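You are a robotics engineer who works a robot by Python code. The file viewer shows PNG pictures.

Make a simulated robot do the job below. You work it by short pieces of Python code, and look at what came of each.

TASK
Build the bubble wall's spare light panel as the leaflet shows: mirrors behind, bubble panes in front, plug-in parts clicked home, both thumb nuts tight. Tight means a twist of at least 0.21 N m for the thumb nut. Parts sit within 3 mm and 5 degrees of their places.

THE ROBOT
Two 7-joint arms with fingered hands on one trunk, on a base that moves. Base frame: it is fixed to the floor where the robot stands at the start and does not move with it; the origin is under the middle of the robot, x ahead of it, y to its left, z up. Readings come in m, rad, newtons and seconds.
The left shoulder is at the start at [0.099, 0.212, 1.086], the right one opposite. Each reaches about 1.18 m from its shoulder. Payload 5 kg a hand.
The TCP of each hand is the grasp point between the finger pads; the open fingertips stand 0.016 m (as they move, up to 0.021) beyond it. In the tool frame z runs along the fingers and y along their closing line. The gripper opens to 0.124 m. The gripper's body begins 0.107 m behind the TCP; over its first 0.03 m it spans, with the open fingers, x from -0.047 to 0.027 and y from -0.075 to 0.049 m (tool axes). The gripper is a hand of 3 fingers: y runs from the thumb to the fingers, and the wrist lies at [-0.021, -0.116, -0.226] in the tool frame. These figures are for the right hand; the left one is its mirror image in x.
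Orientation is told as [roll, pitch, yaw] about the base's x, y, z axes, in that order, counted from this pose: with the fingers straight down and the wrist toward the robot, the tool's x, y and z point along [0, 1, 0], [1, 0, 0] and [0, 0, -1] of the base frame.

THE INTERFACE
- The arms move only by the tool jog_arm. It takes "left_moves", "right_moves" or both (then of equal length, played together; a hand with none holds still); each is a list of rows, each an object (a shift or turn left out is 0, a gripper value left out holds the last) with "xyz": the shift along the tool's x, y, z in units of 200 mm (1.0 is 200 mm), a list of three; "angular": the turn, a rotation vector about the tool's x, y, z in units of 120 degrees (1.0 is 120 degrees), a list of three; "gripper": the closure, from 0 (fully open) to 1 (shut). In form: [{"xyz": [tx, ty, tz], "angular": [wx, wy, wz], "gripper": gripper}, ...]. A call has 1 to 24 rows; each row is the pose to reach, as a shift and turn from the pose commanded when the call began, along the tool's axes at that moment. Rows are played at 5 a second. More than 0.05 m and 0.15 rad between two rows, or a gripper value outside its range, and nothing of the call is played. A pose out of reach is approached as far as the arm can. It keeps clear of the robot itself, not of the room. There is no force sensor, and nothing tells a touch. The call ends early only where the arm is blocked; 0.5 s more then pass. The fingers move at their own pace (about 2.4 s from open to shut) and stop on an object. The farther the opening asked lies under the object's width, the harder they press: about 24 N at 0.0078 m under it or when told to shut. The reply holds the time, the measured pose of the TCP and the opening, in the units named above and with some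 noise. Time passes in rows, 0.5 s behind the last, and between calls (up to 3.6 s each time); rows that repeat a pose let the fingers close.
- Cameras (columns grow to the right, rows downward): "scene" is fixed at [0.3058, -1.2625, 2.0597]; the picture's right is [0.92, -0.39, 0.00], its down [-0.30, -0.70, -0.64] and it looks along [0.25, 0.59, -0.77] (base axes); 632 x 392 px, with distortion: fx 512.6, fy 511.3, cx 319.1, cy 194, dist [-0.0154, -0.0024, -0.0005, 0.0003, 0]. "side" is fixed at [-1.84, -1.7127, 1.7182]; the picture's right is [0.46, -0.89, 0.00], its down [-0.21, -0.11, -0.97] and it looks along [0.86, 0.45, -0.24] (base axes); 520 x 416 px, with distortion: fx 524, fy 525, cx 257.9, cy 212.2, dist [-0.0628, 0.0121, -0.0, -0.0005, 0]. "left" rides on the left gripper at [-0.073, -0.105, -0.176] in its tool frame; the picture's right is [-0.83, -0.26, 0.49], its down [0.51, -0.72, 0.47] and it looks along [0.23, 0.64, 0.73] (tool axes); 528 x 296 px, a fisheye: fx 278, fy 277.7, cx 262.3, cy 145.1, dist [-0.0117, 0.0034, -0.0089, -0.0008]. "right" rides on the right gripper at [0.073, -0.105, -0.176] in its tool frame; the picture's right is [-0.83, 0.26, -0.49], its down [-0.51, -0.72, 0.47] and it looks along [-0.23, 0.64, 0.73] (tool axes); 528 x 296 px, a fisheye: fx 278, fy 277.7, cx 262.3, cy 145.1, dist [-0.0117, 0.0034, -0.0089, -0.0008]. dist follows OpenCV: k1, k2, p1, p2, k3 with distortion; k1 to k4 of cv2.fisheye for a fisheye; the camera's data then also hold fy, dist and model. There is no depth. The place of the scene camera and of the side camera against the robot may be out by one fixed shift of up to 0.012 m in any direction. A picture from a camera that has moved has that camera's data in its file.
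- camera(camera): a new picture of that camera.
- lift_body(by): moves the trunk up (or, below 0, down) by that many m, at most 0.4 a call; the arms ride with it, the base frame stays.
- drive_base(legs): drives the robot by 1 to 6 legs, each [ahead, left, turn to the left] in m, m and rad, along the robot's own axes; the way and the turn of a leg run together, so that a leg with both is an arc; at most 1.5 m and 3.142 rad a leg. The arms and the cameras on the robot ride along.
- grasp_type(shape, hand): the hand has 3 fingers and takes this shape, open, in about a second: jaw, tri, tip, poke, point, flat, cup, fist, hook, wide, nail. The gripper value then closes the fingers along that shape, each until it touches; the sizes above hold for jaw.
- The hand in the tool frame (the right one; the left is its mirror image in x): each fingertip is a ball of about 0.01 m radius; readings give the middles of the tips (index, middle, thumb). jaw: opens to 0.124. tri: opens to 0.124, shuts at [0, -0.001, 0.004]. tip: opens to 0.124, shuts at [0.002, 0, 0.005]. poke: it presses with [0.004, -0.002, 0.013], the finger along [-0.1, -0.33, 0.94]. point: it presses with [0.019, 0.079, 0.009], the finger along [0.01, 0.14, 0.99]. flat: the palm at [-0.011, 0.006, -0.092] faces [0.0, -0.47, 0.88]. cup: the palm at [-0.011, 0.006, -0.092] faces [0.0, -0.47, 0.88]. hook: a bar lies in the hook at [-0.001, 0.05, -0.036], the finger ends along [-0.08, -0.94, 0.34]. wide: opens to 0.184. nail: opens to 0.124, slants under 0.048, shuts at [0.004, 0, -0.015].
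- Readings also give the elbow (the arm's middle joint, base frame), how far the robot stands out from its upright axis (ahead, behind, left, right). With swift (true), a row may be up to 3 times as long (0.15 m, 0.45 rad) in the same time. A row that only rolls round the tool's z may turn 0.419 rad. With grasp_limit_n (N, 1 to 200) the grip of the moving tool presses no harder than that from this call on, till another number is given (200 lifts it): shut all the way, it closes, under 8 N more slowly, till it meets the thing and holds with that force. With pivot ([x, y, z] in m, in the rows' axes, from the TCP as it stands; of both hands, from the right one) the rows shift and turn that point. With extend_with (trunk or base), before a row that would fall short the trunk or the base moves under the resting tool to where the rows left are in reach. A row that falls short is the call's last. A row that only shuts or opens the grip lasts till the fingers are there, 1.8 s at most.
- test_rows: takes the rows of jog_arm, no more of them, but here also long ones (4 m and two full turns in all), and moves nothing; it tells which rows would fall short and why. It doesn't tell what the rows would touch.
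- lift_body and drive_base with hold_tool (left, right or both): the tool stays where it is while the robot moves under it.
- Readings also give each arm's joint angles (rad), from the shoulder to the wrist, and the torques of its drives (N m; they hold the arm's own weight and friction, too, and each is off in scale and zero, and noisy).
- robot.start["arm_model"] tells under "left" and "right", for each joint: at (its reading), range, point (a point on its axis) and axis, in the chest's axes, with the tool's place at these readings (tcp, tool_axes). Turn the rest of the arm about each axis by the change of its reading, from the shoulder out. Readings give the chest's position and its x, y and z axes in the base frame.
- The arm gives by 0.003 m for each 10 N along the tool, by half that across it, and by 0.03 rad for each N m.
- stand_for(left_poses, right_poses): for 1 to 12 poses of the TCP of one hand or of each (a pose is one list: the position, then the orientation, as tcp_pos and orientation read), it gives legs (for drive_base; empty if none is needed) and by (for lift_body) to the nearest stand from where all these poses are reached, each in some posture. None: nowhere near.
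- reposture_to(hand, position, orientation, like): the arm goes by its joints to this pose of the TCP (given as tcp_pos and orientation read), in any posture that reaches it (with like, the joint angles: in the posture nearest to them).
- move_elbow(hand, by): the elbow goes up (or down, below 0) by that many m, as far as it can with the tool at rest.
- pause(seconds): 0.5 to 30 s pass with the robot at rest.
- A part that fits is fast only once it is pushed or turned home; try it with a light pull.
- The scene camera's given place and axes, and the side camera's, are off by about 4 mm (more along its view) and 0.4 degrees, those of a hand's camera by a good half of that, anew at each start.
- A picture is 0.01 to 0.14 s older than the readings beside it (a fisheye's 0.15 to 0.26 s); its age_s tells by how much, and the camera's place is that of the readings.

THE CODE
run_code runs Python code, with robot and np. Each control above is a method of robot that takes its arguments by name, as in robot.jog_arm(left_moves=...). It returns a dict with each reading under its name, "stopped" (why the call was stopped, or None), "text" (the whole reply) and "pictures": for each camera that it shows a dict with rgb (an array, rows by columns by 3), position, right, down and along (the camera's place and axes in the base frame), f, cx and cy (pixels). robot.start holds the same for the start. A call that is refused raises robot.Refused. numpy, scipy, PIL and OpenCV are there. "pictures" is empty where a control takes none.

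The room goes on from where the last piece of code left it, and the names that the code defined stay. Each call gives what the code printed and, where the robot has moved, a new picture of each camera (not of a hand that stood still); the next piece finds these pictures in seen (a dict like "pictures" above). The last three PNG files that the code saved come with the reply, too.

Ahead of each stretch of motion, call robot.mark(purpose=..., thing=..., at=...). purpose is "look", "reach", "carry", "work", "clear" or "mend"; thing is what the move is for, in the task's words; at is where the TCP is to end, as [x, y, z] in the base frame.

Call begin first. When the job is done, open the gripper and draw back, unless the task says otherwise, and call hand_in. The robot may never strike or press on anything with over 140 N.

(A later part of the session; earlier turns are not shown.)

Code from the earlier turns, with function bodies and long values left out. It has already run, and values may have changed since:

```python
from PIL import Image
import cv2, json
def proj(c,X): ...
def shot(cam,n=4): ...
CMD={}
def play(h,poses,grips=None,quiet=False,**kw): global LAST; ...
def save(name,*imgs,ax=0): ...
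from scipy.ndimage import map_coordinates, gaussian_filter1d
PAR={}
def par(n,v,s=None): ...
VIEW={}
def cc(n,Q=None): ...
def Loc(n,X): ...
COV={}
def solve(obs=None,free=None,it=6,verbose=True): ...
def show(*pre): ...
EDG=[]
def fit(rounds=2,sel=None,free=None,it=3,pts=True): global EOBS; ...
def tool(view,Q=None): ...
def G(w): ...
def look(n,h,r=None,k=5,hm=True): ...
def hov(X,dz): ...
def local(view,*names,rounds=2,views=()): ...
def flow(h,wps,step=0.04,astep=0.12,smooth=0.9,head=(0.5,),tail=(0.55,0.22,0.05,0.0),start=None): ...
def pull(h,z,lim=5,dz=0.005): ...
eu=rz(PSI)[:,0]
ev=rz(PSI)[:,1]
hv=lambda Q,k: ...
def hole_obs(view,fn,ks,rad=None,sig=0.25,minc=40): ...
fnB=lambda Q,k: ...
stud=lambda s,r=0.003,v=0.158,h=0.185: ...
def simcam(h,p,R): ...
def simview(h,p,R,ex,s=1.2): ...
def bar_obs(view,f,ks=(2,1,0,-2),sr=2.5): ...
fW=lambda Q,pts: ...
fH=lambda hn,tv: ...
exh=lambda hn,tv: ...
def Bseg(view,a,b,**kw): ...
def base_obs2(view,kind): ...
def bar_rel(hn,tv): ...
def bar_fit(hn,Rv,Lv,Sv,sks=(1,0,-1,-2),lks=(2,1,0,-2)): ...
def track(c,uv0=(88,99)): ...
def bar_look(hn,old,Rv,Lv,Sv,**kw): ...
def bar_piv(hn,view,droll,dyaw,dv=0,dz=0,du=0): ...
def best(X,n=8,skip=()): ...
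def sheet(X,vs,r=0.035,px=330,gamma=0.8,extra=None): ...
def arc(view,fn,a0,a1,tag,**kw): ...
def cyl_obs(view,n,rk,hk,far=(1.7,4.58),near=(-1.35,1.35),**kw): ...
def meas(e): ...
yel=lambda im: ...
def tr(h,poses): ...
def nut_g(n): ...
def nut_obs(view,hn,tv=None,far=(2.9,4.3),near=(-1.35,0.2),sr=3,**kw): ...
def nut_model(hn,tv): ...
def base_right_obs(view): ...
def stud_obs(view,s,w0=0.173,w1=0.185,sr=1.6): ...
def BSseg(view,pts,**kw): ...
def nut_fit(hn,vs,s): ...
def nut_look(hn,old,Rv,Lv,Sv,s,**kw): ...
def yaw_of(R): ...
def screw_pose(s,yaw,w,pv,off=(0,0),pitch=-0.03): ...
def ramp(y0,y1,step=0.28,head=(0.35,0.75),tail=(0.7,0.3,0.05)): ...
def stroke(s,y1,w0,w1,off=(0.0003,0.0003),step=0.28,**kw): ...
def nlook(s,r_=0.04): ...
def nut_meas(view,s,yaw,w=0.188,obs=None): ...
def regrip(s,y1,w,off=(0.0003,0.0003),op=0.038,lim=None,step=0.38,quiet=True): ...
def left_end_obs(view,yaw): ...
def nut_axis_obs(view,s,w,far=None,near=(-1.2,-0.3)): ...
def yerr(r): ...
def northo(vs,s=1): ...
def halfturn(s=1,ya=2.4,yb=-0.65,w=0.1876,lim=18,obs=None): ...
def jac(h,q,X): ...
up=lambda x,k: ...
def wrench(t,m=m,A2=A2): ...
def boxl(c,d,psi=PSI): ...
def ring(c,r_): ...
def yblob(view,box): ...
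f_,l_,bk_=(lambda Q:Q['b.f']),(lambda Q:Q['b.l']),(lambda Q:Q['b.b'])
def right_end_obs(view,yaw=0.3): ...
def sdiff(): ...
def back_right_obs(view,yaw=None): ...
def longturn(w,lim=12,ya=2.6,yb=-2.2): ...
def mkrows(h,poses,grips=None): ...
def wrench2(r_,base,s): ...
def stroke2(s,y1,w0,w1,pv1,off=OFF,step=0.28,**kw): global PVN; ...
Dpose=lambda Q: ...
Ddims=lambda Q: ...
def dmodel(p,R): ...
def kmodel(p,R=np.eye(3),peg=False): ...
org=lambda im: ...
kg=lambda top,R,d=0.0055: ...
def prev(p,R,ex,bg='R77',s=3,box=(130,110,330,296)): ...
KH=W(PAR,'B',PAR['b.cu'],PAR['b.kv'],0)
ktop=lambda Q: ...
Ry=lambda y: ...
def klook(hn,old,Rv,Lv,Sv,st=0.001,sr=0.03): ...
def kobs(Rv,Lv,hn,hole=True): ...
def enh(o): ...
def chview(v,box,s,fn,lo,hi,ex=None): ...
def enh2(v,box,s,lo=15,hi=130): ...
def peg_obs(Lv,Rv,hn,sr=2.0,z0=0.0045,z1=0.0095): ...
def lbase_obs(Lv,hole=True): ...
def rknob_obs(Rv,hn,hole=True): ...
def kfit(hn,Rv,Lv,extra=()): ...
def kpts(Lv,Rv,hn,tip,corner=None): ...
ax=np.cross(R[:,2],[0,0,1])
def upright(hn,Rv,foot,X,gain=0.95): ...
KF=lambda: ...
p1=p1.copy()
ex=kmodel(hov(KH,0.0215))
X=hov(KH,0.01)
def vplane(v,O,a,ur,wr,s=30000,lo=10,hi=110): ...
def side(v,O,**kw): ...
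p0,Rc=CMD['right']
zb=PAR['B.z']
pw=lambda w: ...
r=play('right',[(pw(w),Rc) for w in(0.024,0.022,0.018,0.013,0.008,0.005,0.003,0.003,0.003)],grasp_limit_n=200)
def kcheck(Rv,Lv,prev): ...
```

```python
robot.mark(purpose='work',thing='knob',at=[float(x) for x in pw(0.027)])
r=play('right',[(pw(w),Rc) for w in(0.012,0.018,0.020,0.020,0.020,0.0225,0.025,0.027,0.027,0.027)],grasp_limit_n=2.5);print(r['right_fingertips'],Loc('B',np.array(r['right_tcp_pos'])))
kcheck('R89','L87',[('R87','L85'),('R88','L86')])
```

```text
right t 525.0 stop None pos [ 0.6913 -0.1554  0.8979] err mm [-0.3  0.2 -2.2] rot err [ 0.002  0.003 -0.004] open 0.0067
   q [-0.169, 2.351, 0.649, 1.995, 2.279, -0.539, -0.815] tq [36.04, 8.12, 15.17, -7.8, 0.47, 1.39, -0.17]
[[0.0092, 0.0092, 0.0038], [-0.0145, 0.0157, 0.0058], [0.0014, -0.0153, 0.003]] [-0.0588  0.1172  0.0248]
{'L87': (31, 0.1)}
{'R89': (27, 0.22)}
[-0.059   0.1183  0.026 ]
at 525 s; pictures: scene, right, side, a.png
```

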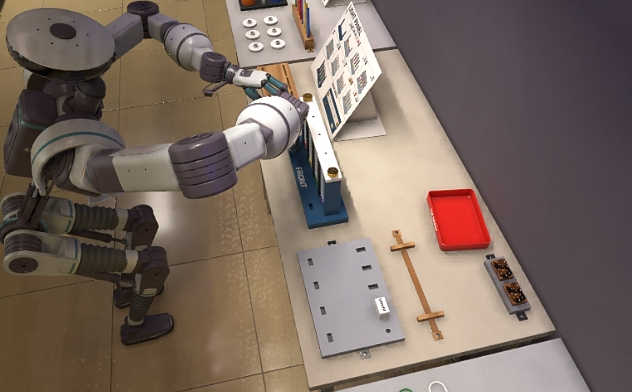

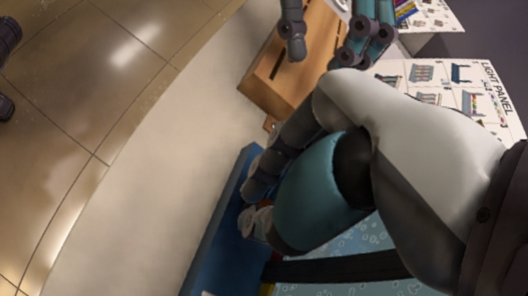

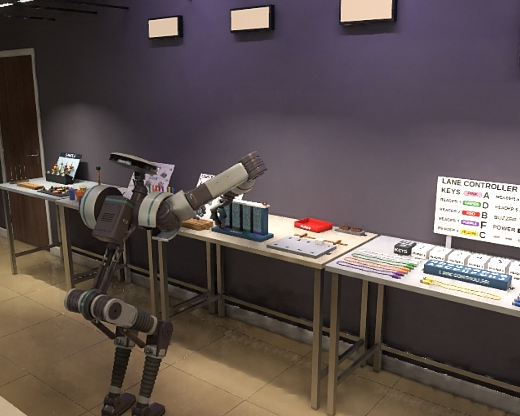

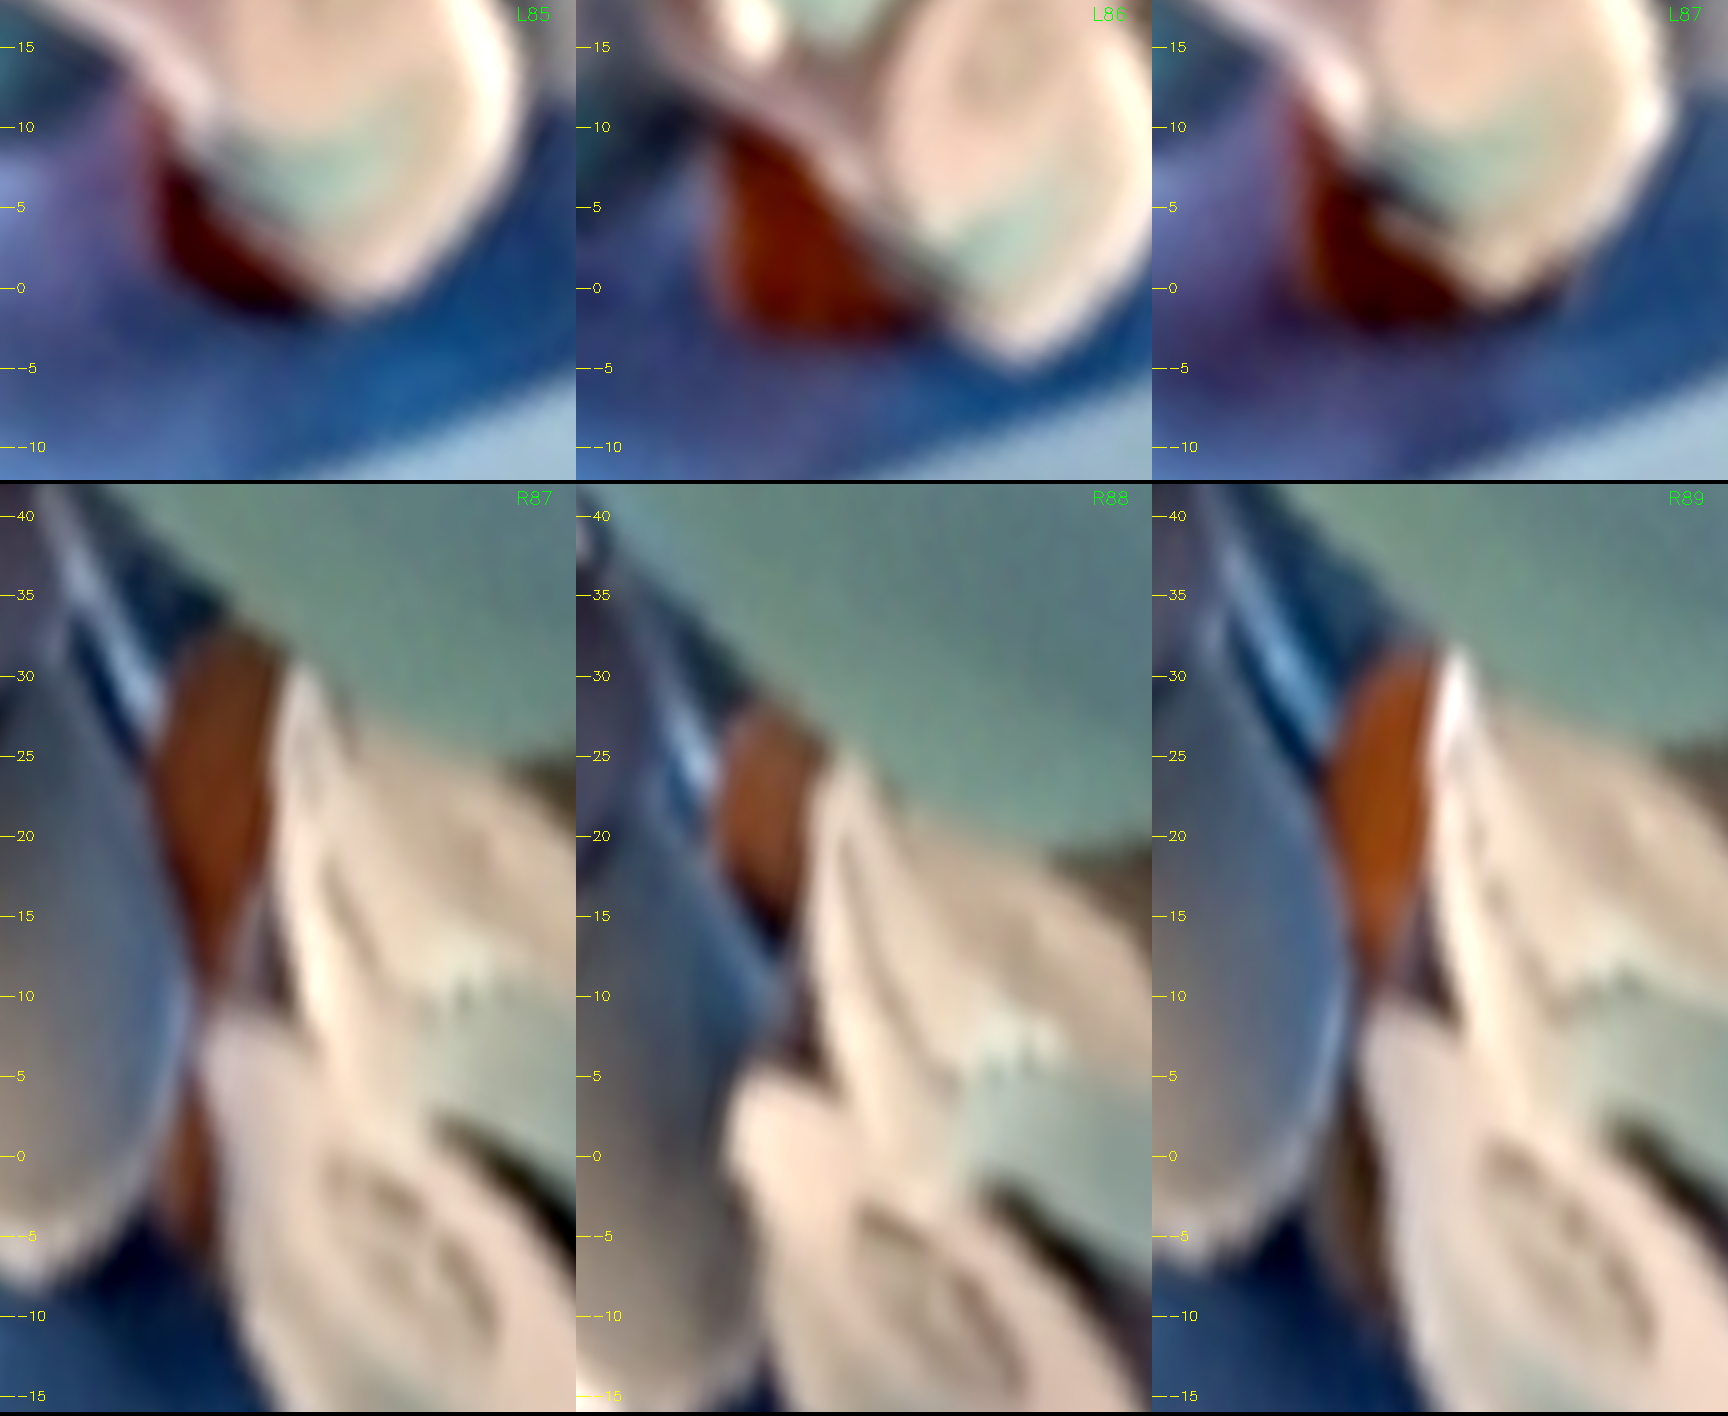

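```python
p0,Rc=CMD['right'];pt=hov(p0,0.03)-0.012*eu
robot.mark(purpose='clear',thing='knob',at=[float(x) for x in pt])
ps=[(p0,Rc)]+flow('right',[(hov(p0,0.016),Rc),(pt,Rc)],step=0.016)
r=play('right',ps,[G(0.032)]*len(ps),grasp_limit_n=200)
kcheck('R90','L88',[('R88','L86'),('R89','L87')])
save('b.png',np.concatenate([side(v,KH,ur=(-0.018,0.018),wr=(-0.014,0.036),s=18000,lo=20,hi=170) for v in('L86','L88','R90')],1))
```

```text
right t 527.8 stop None pos [ 0.6812 -0.1526  0.9301] err mm [ 1.4  0.9 -0. ] rot err [ 0.002  0.001 -0.002] open 0.0306
   q [-0.115, 2.337, 0.661, 2.018, 2.286, -0.581, -0.787] tq [32.34, 8.17, 11.93, -7.11, 0.68, 0.96, 0.0]
{'L88': (32, 0.18)}
{'R90': (27, 0.23)}
[-0.0703  0.1189  0.0572]
at 528 s; pictures: scene, right, side, a.png, b.png
```

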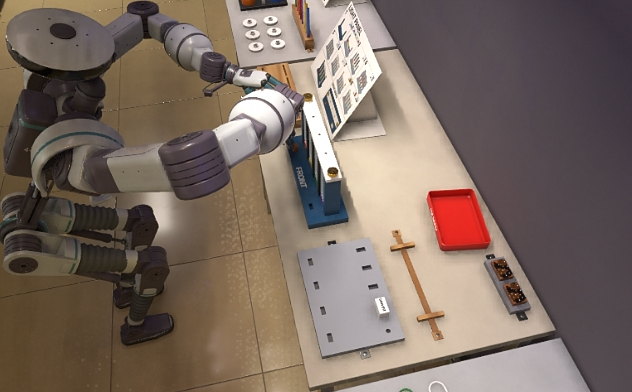

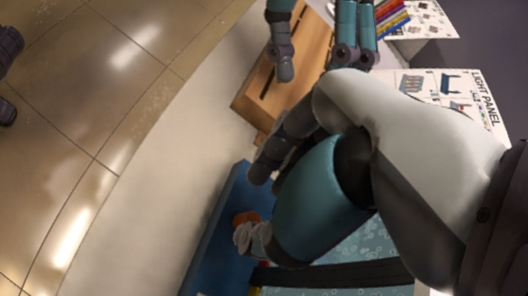

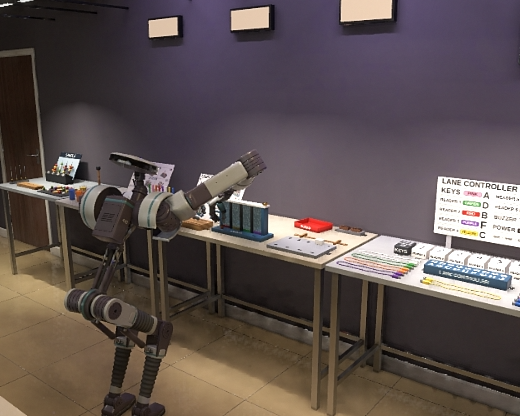

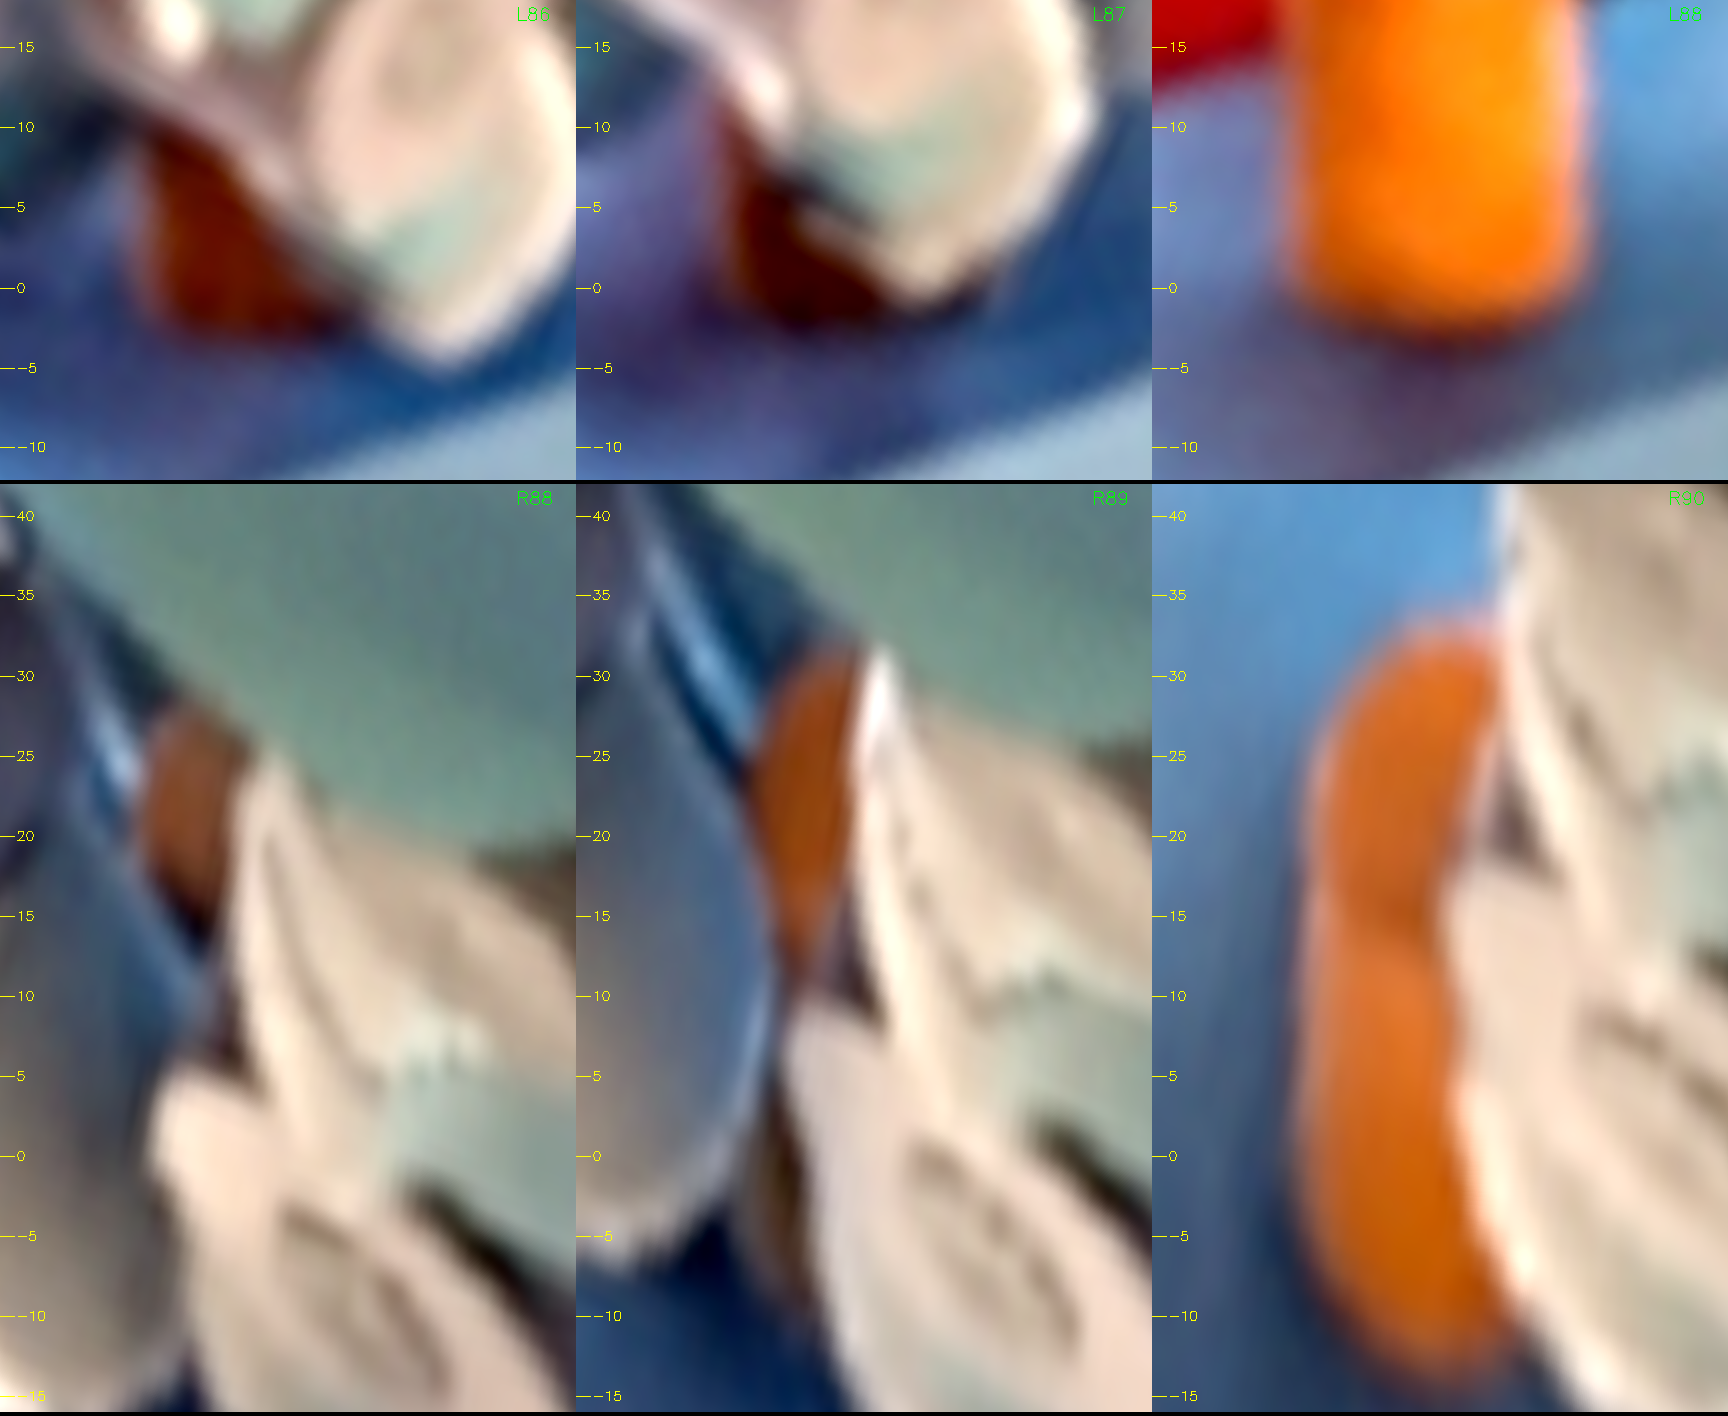

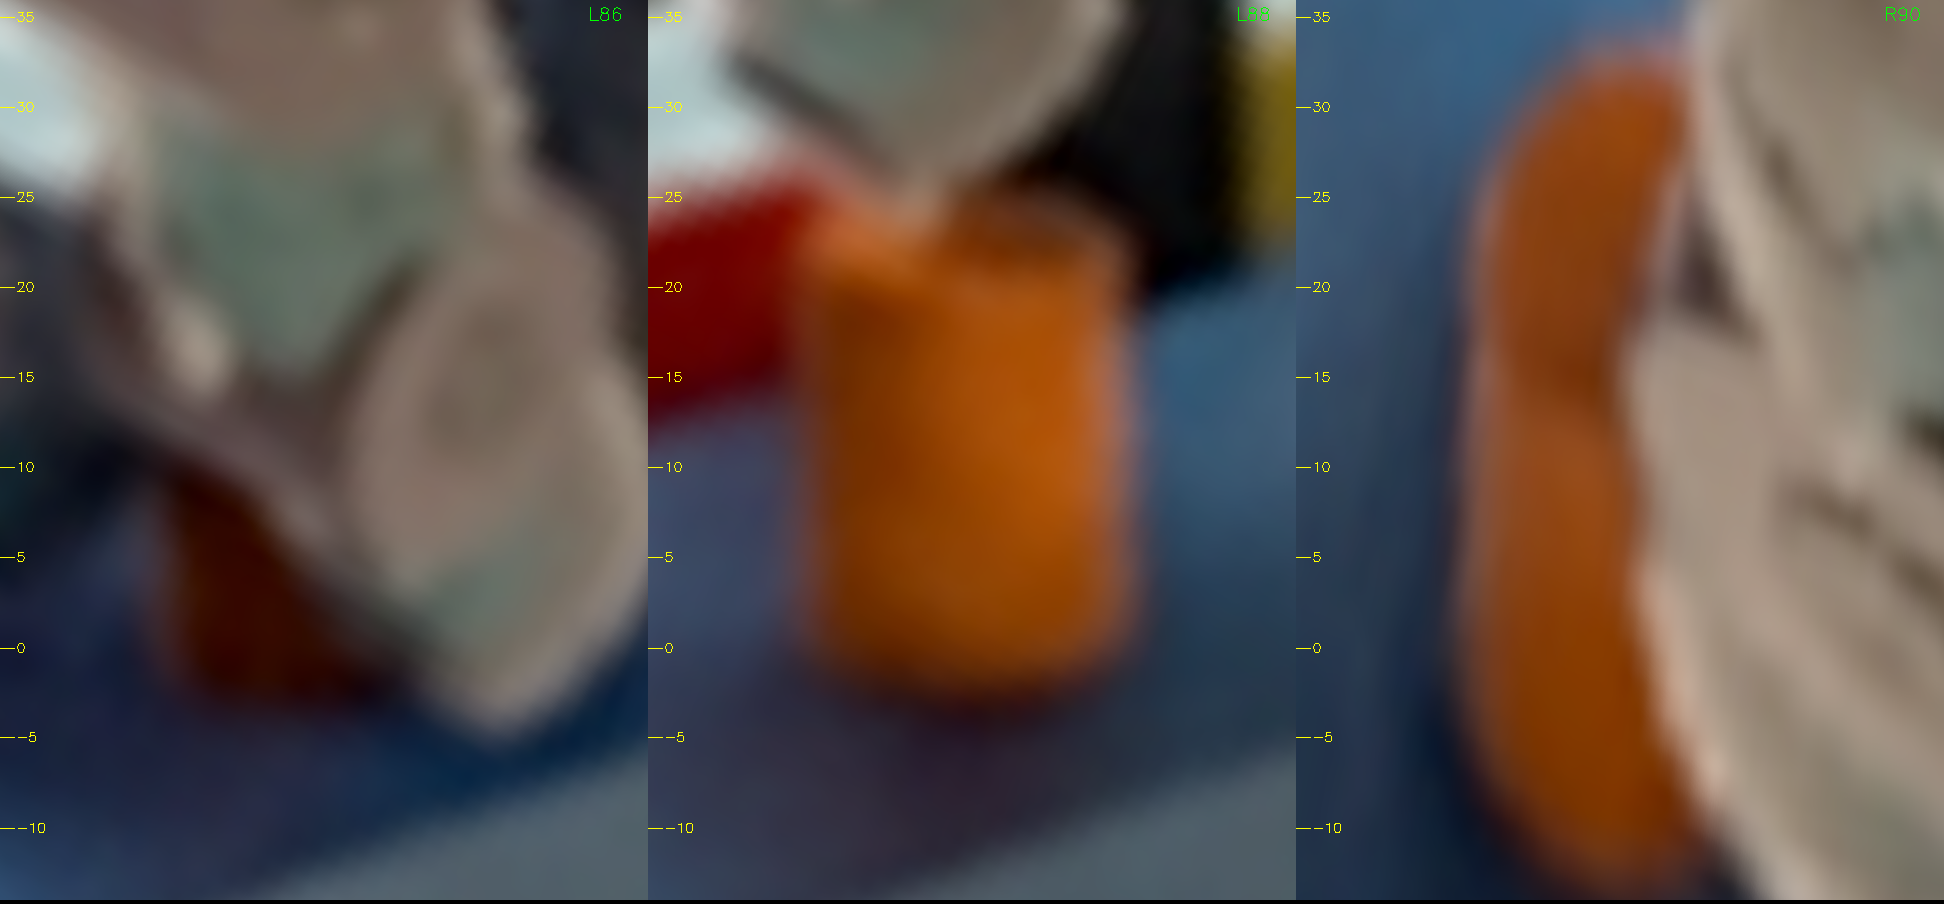

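```python
def prof(v,O,xs,wr=(-0.012,0.036),fn=None):
    d=cc(v)['position']-O;a=np.array([-d[1],d[0],0])/np.hypot(d[0],d[1]);zs=np.arange(wr[0],wr[1],0.00025);out=[]
    for x in xs:
        u=proj(cc(v),O+x*a+zs[:,None]*np.array([0,0,1]));im=VIEW[v]['rgb'].astype(float)
        out.append(np.stack([map_coordinates(im[...,k],[u[:,1],u[:,0]],order=3) for k in range(3)],1))
    return zs*1e3,np.mean(out,0)
import matplotlib;matplotlib.use('Agg');import matplotlib.pyplot as plt
fig,ax=plt.subplots(1,3,figsize=(18,6))
for v in('L84','L85','L86','L87','L88'):
    z,P_=prof(v,KH,np.linspace(-0.005,-0.002,4),(-0.010,0.004));cr=P_[:,0]-P_[:,2];Y=P_@[0.3,0.59,0.11]
    ax[0].plot(z,cr,label=v);ax[1].plot(z,(cr-cr[:8].mean())/(cr[44:].max()-cr[:8].mean()),label=v);ax[2].plot(z,Y,label=v)
for a in ax: a.grid();a.legend()
plt.tight_layout();plt.savefig('a.png');plt.close()
for k,x in enumerate(hov(KH,0.022)): par(f'K2.{k}',x,0.0006 if k<2 else 0.002)
k2=lambda Q:np.array([Q[f'K2.{k}'] for k in range(3)])
n0=len(EDG)
arc('R90',lambda Q:(k2(Q),Q['kn.r']),3.1,4.9,'cyl',sr=2.2,chan=org);arc('R90',lambda Q:(k2(Q)-[0,0,Q['kn.h']],Q['kn.r']),-1.5,0.0,'cyl',sr=2.2,chan=org)
arc('L88',lambda Q:(k2(Q),Q['kn.r']),1.6,3.0,'cyl',sr=2.2,chan=org);arc('L88',lambda Q:(k2(Q)-[0,0,Q['kn.h']],Q['kn.r']),-1.5,1.5,'cyl',sr=2.2,chan=org)
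fit(3,sel=lambda e:e['view'] in('R90','L88'),free=lambda k:k.split('.')[0] in('R90','L88','K2') or k in('kn.h','kn.r'));show('K2','kn.');print(np.round((Loc('B',k2(PAR))-Loc('B',KH))*1e3,2))
ex=kmodel(k2(PAR));save('b.png',sheet(hov(KH,0.011),['R90','L88'],0.025,800,0.7,extra=ex))
```

```text
Traceback (most recent call last):
  File "code251", line 7, in <module>
    import matplotlib;matplotlib.use('Agg');import matplotlib.pyplot as plt
    ^^^^^^^^^^^^^^^^^
ModuleNotFoundError: No module named 'matplotlib'
at 528 s; pictures: none, as the robot has not moved
```

```python
for v in('L84','L85','L86','L87','L88'):
    z,P_=prof(v,KH,np.linspace(-0.005,-0.002,4),(-0.010,0.004));cr=P_[:,0]-P_[:,2];Y=P_@[0.3,0.59,0.11]
    c=(cr-cr[:8].mean())/(cr[44:].max()-cr[:8].mean());print(v,'half',round(float(z[np.argmax(c>0.5)]),2),'cr',np.round(cr[::4]).astype(int),'Y',np.round(Y[::4]).astype(int))
for k,x in enumerate(hov(KH,0.022)): par(f'K2.{k}',x,0.0006 if k<2 else 0.002)
k2=lambda Q:np.array([Q[f'K2.{k}'] for k in range(3)])
par('kn.h',0.0215,0.001)
arc('R90',lambda Q:(k2(Q),Q['kn.r']),3.1,4.9,'cyl',sr=2.2,chan=org);arc('R90',lambda Q:(k2(Q)-[0,0,Q['kn.h']],Q['kn.r']),-1.5,0.0,'cyl',sr=2.2,chan=org)
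arc('L88',lambda Q:(k2(Q),Q['kn.r']),1.6,3.0,'cyl',sr=2.2,chan=org);arc('L88',lambda Q:(k2(Q)-[0,0,Q['kn.h']],Q['kn.r']),-1.5,1.5,'cyl',sr=2.2,chan=org)
fit(3,sel=lambda e:e['view'] in('R90','L88'),free=lambda k:k.split('.')[0] in('R90','L88','K2') or k in('kn.h','kn.r'));show('K2','kn.');print(np.round((Loc('B',k2(PAR))-Loc('B',KH))*1e3,2))
ex=kmodel(k2(PAR));save('b.png',sheet(hov(KH,0.011),['R90','L88'],0.025,800,0.7,extra=ex))
```

```text
L84 half -3.5 cr [-21 -21 -20 -19 -18 -15 -10  -4   0   2   2   1   2   4] Y [23 23 22 22 21 19 17 15 14 16 19 24 29 34]
L85 half -1.25 cr [-21 -20 -19 -18 -18 -17 -15 -12  -8  -2   5  10  11   9] Y [25 24 24 23 22 21 19 17 14 10  8  9 12 16]
L86 half -3.0 cr [-13 -13 -12 -11  -9  -7  -1   6  14  18  21  22  21  21] Y [22 22 22 21 21 19 17 14 13 13 13 14 14 14]
L87 half -2.5 cr [-14 -13 -12 -11 -10  -8  -5  -1   4  10  13  15  13  11] Y [22 21 21 20 19 18 15 12  9  8  8  9 11 15]
L88 half -1.25 cr [-4 -4 -3 -3 -3 -2  1  9 19 30 40 47 51 54] Y [22 21 21 20 19 18 17 16 20 23 27 30 33 35]
{'L88': (42, 0.18), 'R90': (40, 0.24)}
K2.0=697.6(0.3)  K2.1=-153.7(0.3)  K2.2=894.6(0.6)
kn.r=8.4(0.3)  kn.h=20.2(0.6)  kn.pl=9.4(0.4)  kn.pr=4.8(0.3)
[ 0.14 -0.09 21.43]
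at 528 s; pictures: b.png
```

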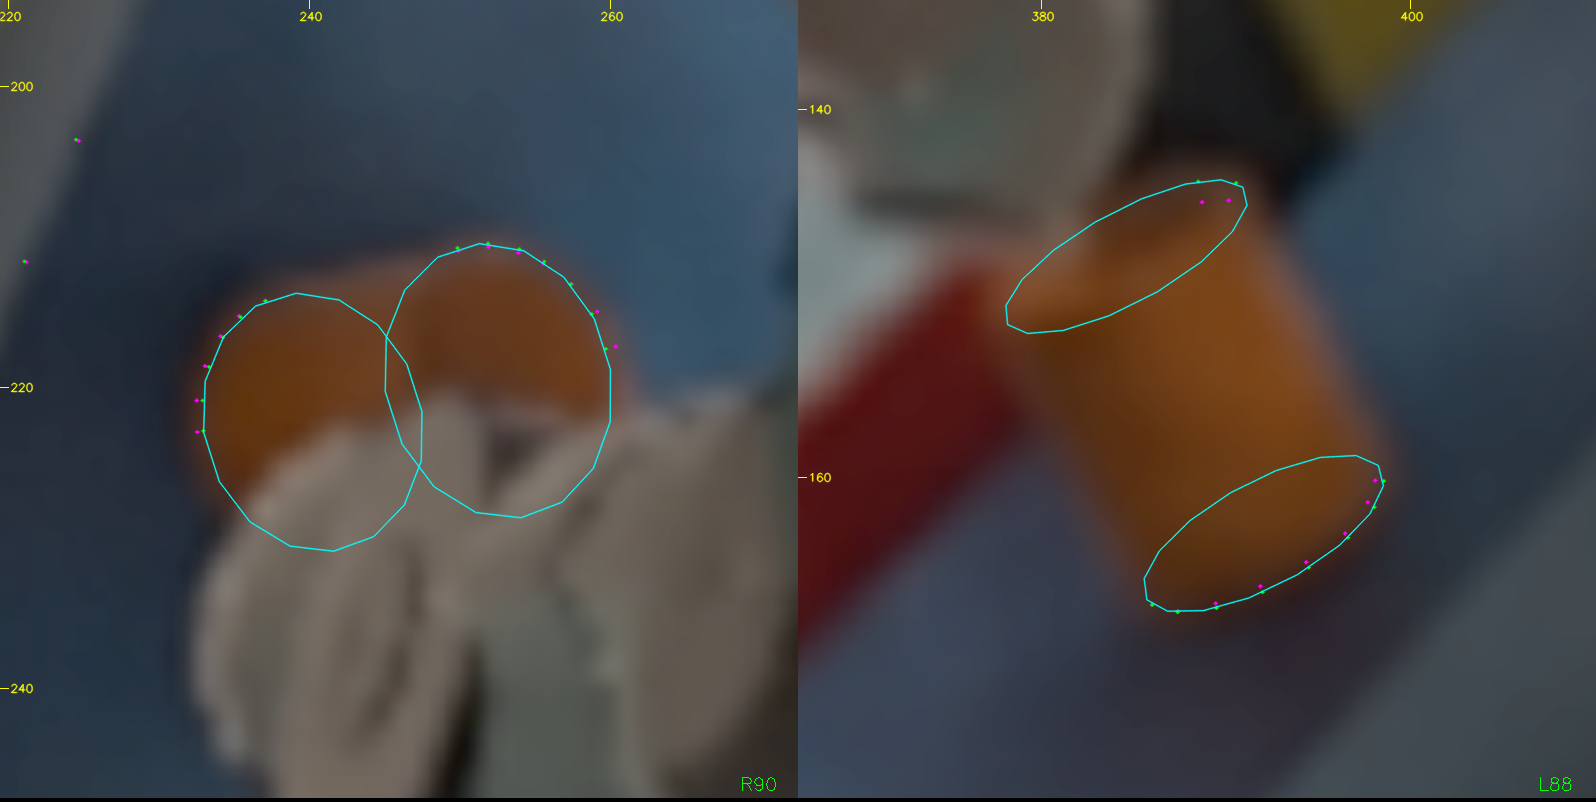

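```python
par('kn.r',0.0086,0.00001)
res={}
for ch,nm in((org,'org'),(None,'rgb')):
  for v in('R86','R87','R88','R89','R90'):
    d=cc(v)['position']-KH;a=np.array([-d[1],d[0],0])/np.hypot(d[0],d[1]);n='Z'+v+nm
    par(n+'.a',0,0.0003 if v in('R86','R88','R90') else 0.001);par(n+'.w',0.0215,0.003)
    n0=len(EDG);arc(v,lambda Q,n=n,a=a:(KH+a*Q[n+'.a']+[0,0,Q[n+'.w']],Q['kn.r']),3.75 if v in('R86','R88') else 3.4,4.55,'cyl',sr=2.2,**({'chan':ch} if ch else {}),ming=2);e0=EDG[-1]
    for _ in range(3):
        o=meas(e0)
        if o: solve([o],lambda k:k.startswith(n),3,verbose=False)
    EDG.pop();print(v,nm,round(PAR[n+'.a']*1e3,2),round(PAR[n+'.w']*1e3,2),'+-',round(COV.get(n+'.w',0)*1e3,2),len(o['uv']) if o else 0)
def side2(v,ex=True):
    o=side(v,KH,ur=(-0.014,0.006),wr=(0.016,0.036),s=30000,lo=15,hi=130)
    d=cc(v)['position']-KH;a=np.array([-d[1],d[0],0])/np.hypot(d[0],d[1]);nrm=np.cross(a,[0,0,1]);C0=cc(v)['position']
    t=np.linspace(0,2*np.pi,60);P_=hov(KH,0.0215)+0.0086*np.c_[np.cos(t),np.sin(t),0*t];s_=((KH-C0)@nrm)/((P_-C0)@nrm);Q_=C0+(P_-C0)*s_[:,None]-KH
    for x,z in zip(Q_@a,Q_[:,2]): cv2.circle(o,(int((x+0.014)*30000),int((0.036-z)*30000)),2,(0,255,255),-1)
    return o
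save('a.png',np.concatenate([side2(v) for v in('R86','R88','R90')],1),np.concatenate([side2(v) for v in('R87','R89','R90')],1))
```

```text
R86 org -0.2 22.06 +- 0.58 3
R87 org -0.19 23.95 +- 0.54 5
R88 org -0.21 22.2 +- 0.61 3
R89 org 1.07 22.04 +- 0.54 5
R90 org 0.18 21.18 +- 0.54 4
R86 rgb -0.18 22.12 +- 0.65 3
R87 rgb 0.08 24.44 +- 0.6 5
R88 rgb -0.16 21.19 +- 0.6 3
R89 rgb 1.01 22.17 +- 0.55 5
R90 rgb 0.18 21.1 +- 0.54 4
at 528 s; pictures: a.png
```

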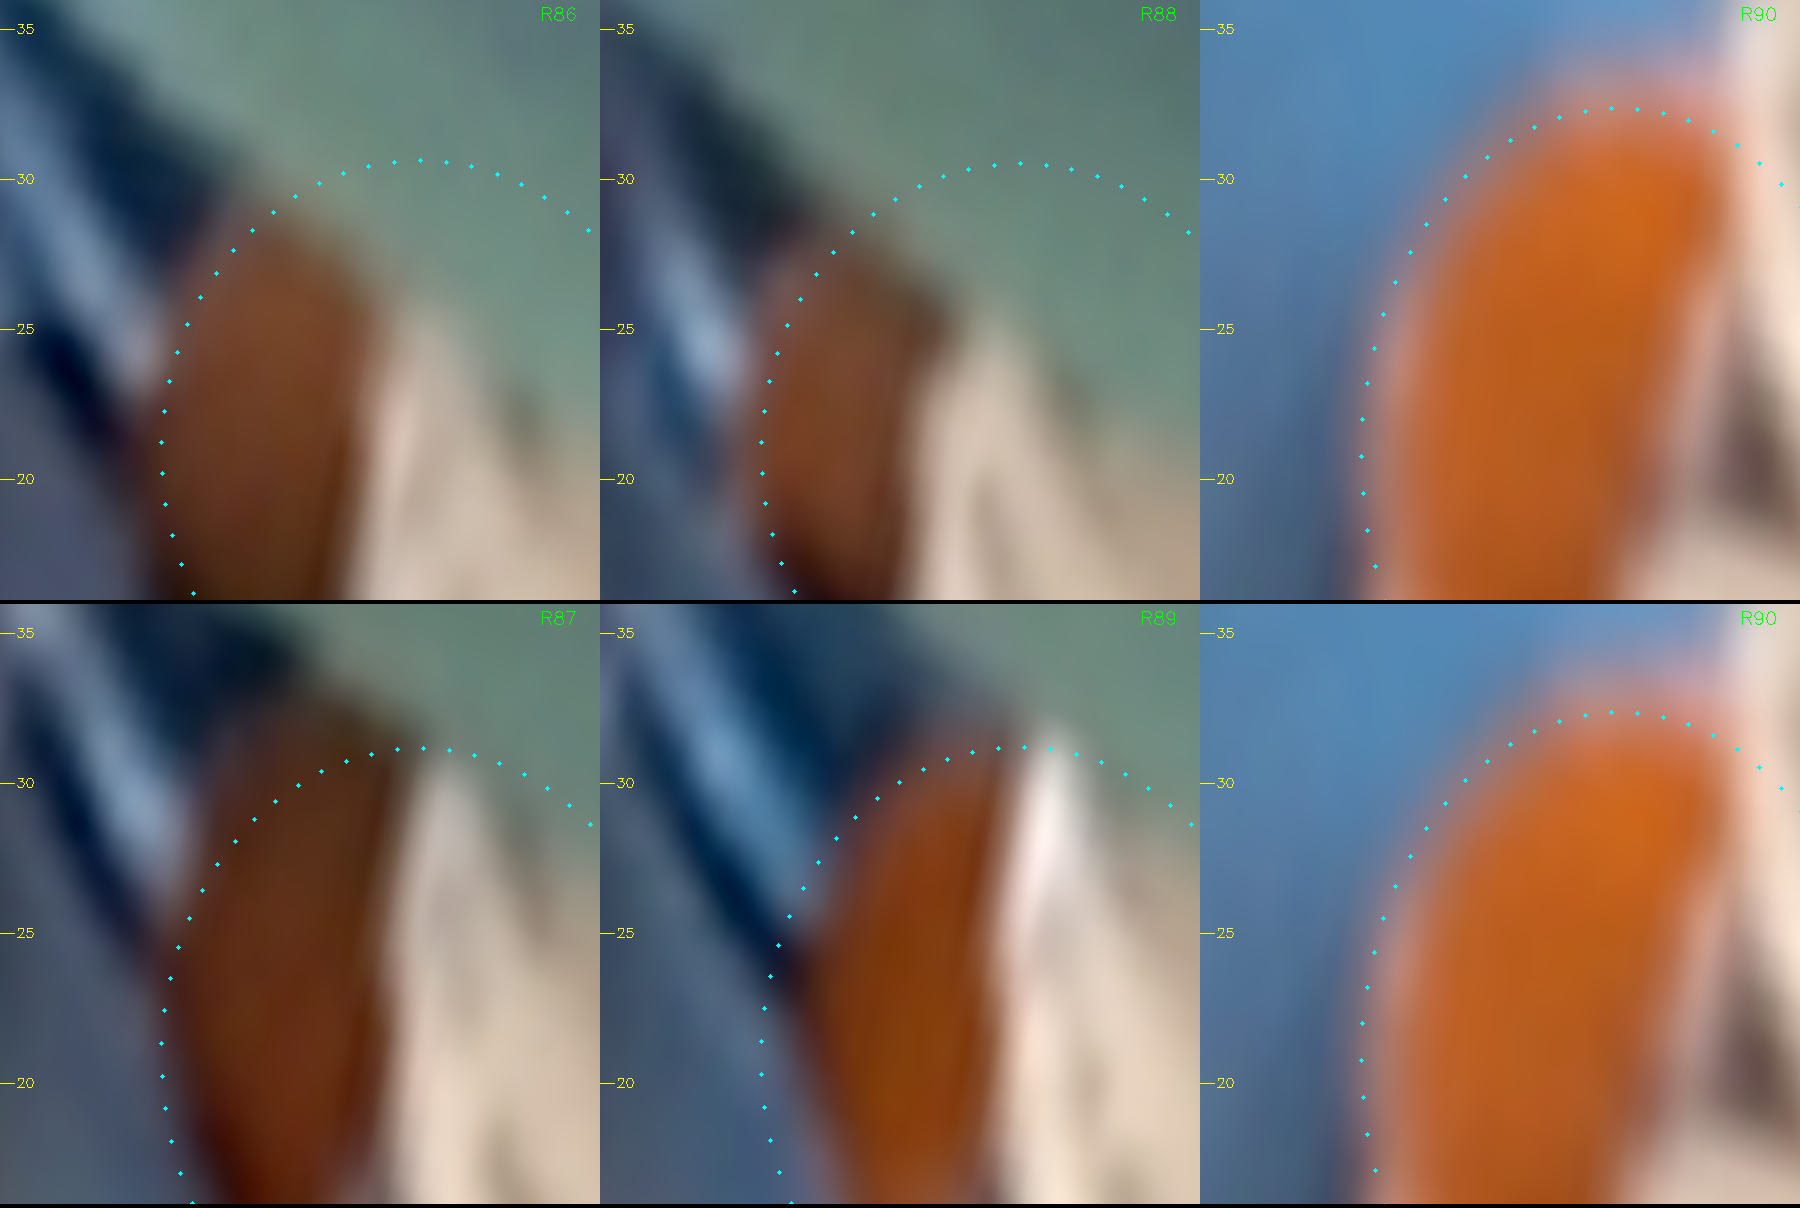

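```python
p0,Rc=CMD['right'];pk=lambda w:np.r_[p1[:2],zb+w]
robot.mark(purpose='reach',thing='knob',at=[float(x) for x in pk(0.0207)])
ps=flow('right',[(pk(0.04),Rc),(pk(0.0207),Rc)],step=0.016,tail=(0.55,0.2,0.03));ps+=[ps[-1]]*2
r=play('right',ps,[G(0.028)]*(len(ps)-2)+[1,1],grasp_limit_n=12);print(r['right_fingertips'],Loc('B',np.array(r['right_tcp_pos'])));tq0=np.array(r['right_joint torques'])
kcheck('R91','L89',[('R88','L86'),('R89','L87')])
robot.mark(purpose='work',thing='knob',at=[float(x) for x in pk(0.0275)])
r=play('right',[(pk(w),Rc) for w in(0.0225,0.0245,0.0262,0.0272,0.0275,0.0275)]);print(r['right_fingertips'],Loc('B',np.array(r['right_tcp_pos'])),np.round(np.array(r['right_joint torques'])-tq0,1))
kcheck('R92','L90',[('R88','L86'),('R91','L89')])
```

```text
right t 530.8 stop None pos [ 0.6904 -0.1538  0.8936] err mm [-0.9  1.3 -0.2] rot err [ 0.002  0.001 -0.002] open 0.0057
   q [-0.173, 2.354, 0.644, 1.997, 2.278, -0.527, -0.817] tq [33.89, 7.35, 13.58, -6.26, 0.53, 1.03, -0.2]
[[0.0081, 0.0076, 0.0035], [-0.0162, 0.015, 0.0051], [0.0001, -0.016, 0.003]] [-0.06    0.1186  0.0205]
{'L89': (32, 0.13)}
{'R91': (27, 0.2)}
[-0.0597  0.1196  0.0211]
right t 532.0 stop None pos [ 0.6926 -0.1535  0.9009] err mm [1.3 1.6 0.3] rot err [ 0.002  0.001 -0.002] open 0.0047
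   q [-0.168, 2.353, 0.653, 1.993, 2.283, -0.543, -0.815] tq [35.74, 8.02, 14.77, -8.05, 0.43, 1.24, -0.32]
[[0.008, 0.0056, 0.0035], [-0.0162, 0.015, 0.0051], [0.0011, -0.014, 0.0027]] [-0.0579  0.1193  0.0278] [ 1.9  0.7  1.2 -1.8 -0.1  0.2 -0.1]
{'L90': (32, 0.07)}
{'R92': (27, 0.19)}
[-0.0592  0.1187  0.0274]
at 532 s; pictures: scene, right, side, a.png
```

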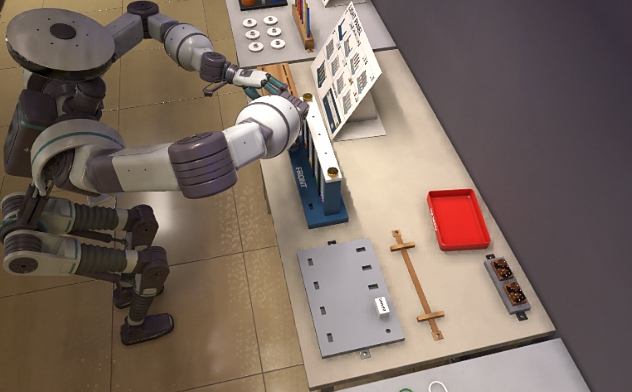

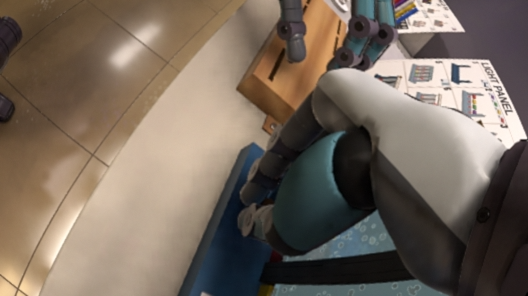

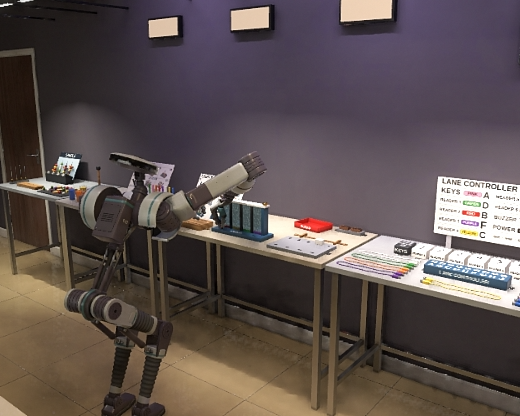

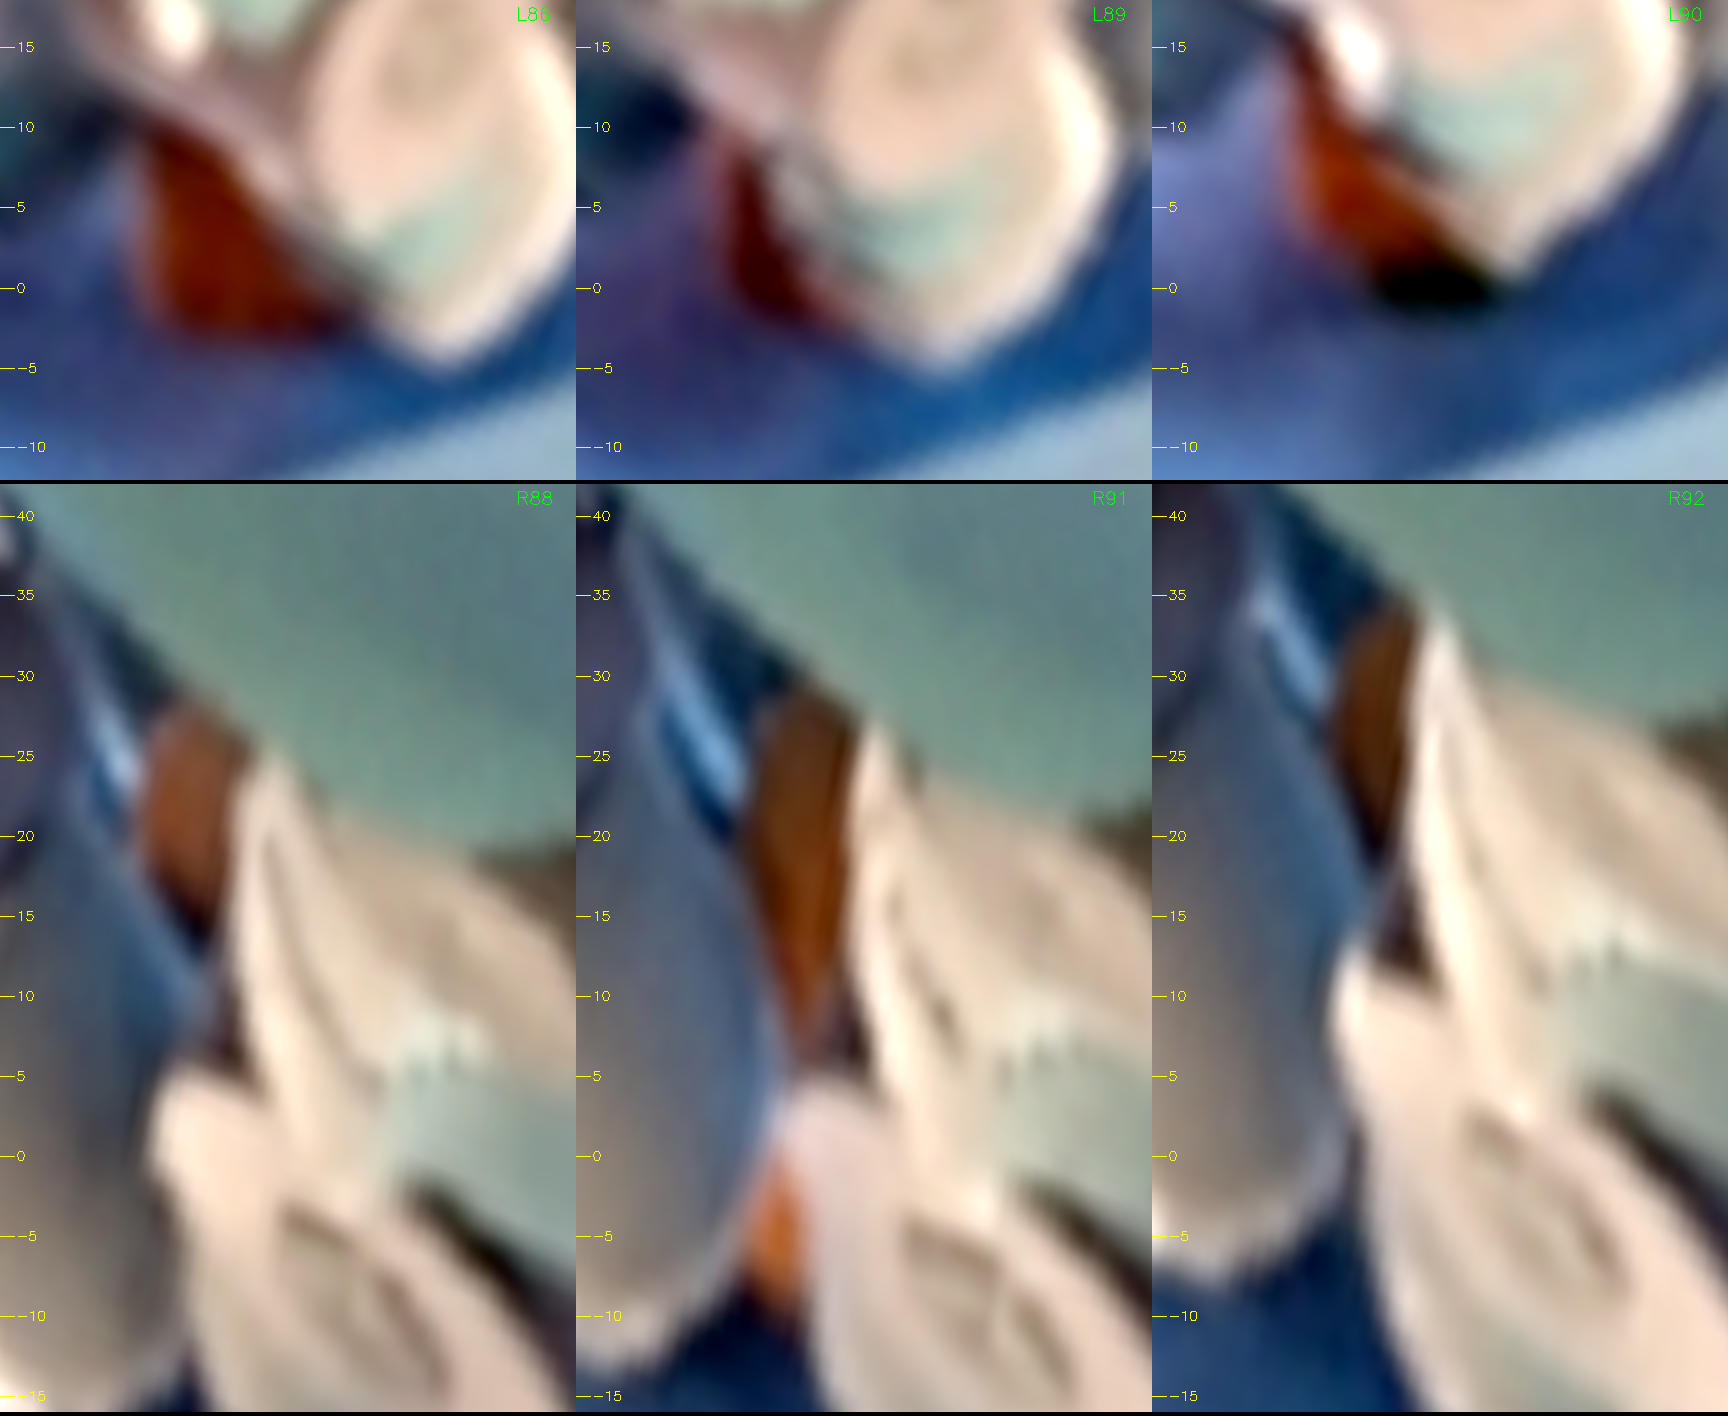

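```python
import inspect
ims=[shot(c,4)['rgb'] for c in('right','left','scene')]
save('a.png',up(ims[0],2),up(ims[1],2)) if False else None
Image.fromarray(np.concatenate([cv2.resize(np.uint8(np.clip(i,0,255)),None,fx=2,fy=2,interpolation=cv2.INTER_CUBIC) for i in ims[:2]],0)).save('a.png')
Image.fromarray(cv2.resize(np.uint8(np.clip(ims[2],0,255)),None,fx=2,fy=2,interpolation=cv2.INTER_CUBIC)).save('b.png')
import os;print([f for f in os.listdir('.') if f.endswith('.png')])
```

```text
['a.png', 'c.png', 'b.png']
at 532 s; pictures: a.png, b.png
```

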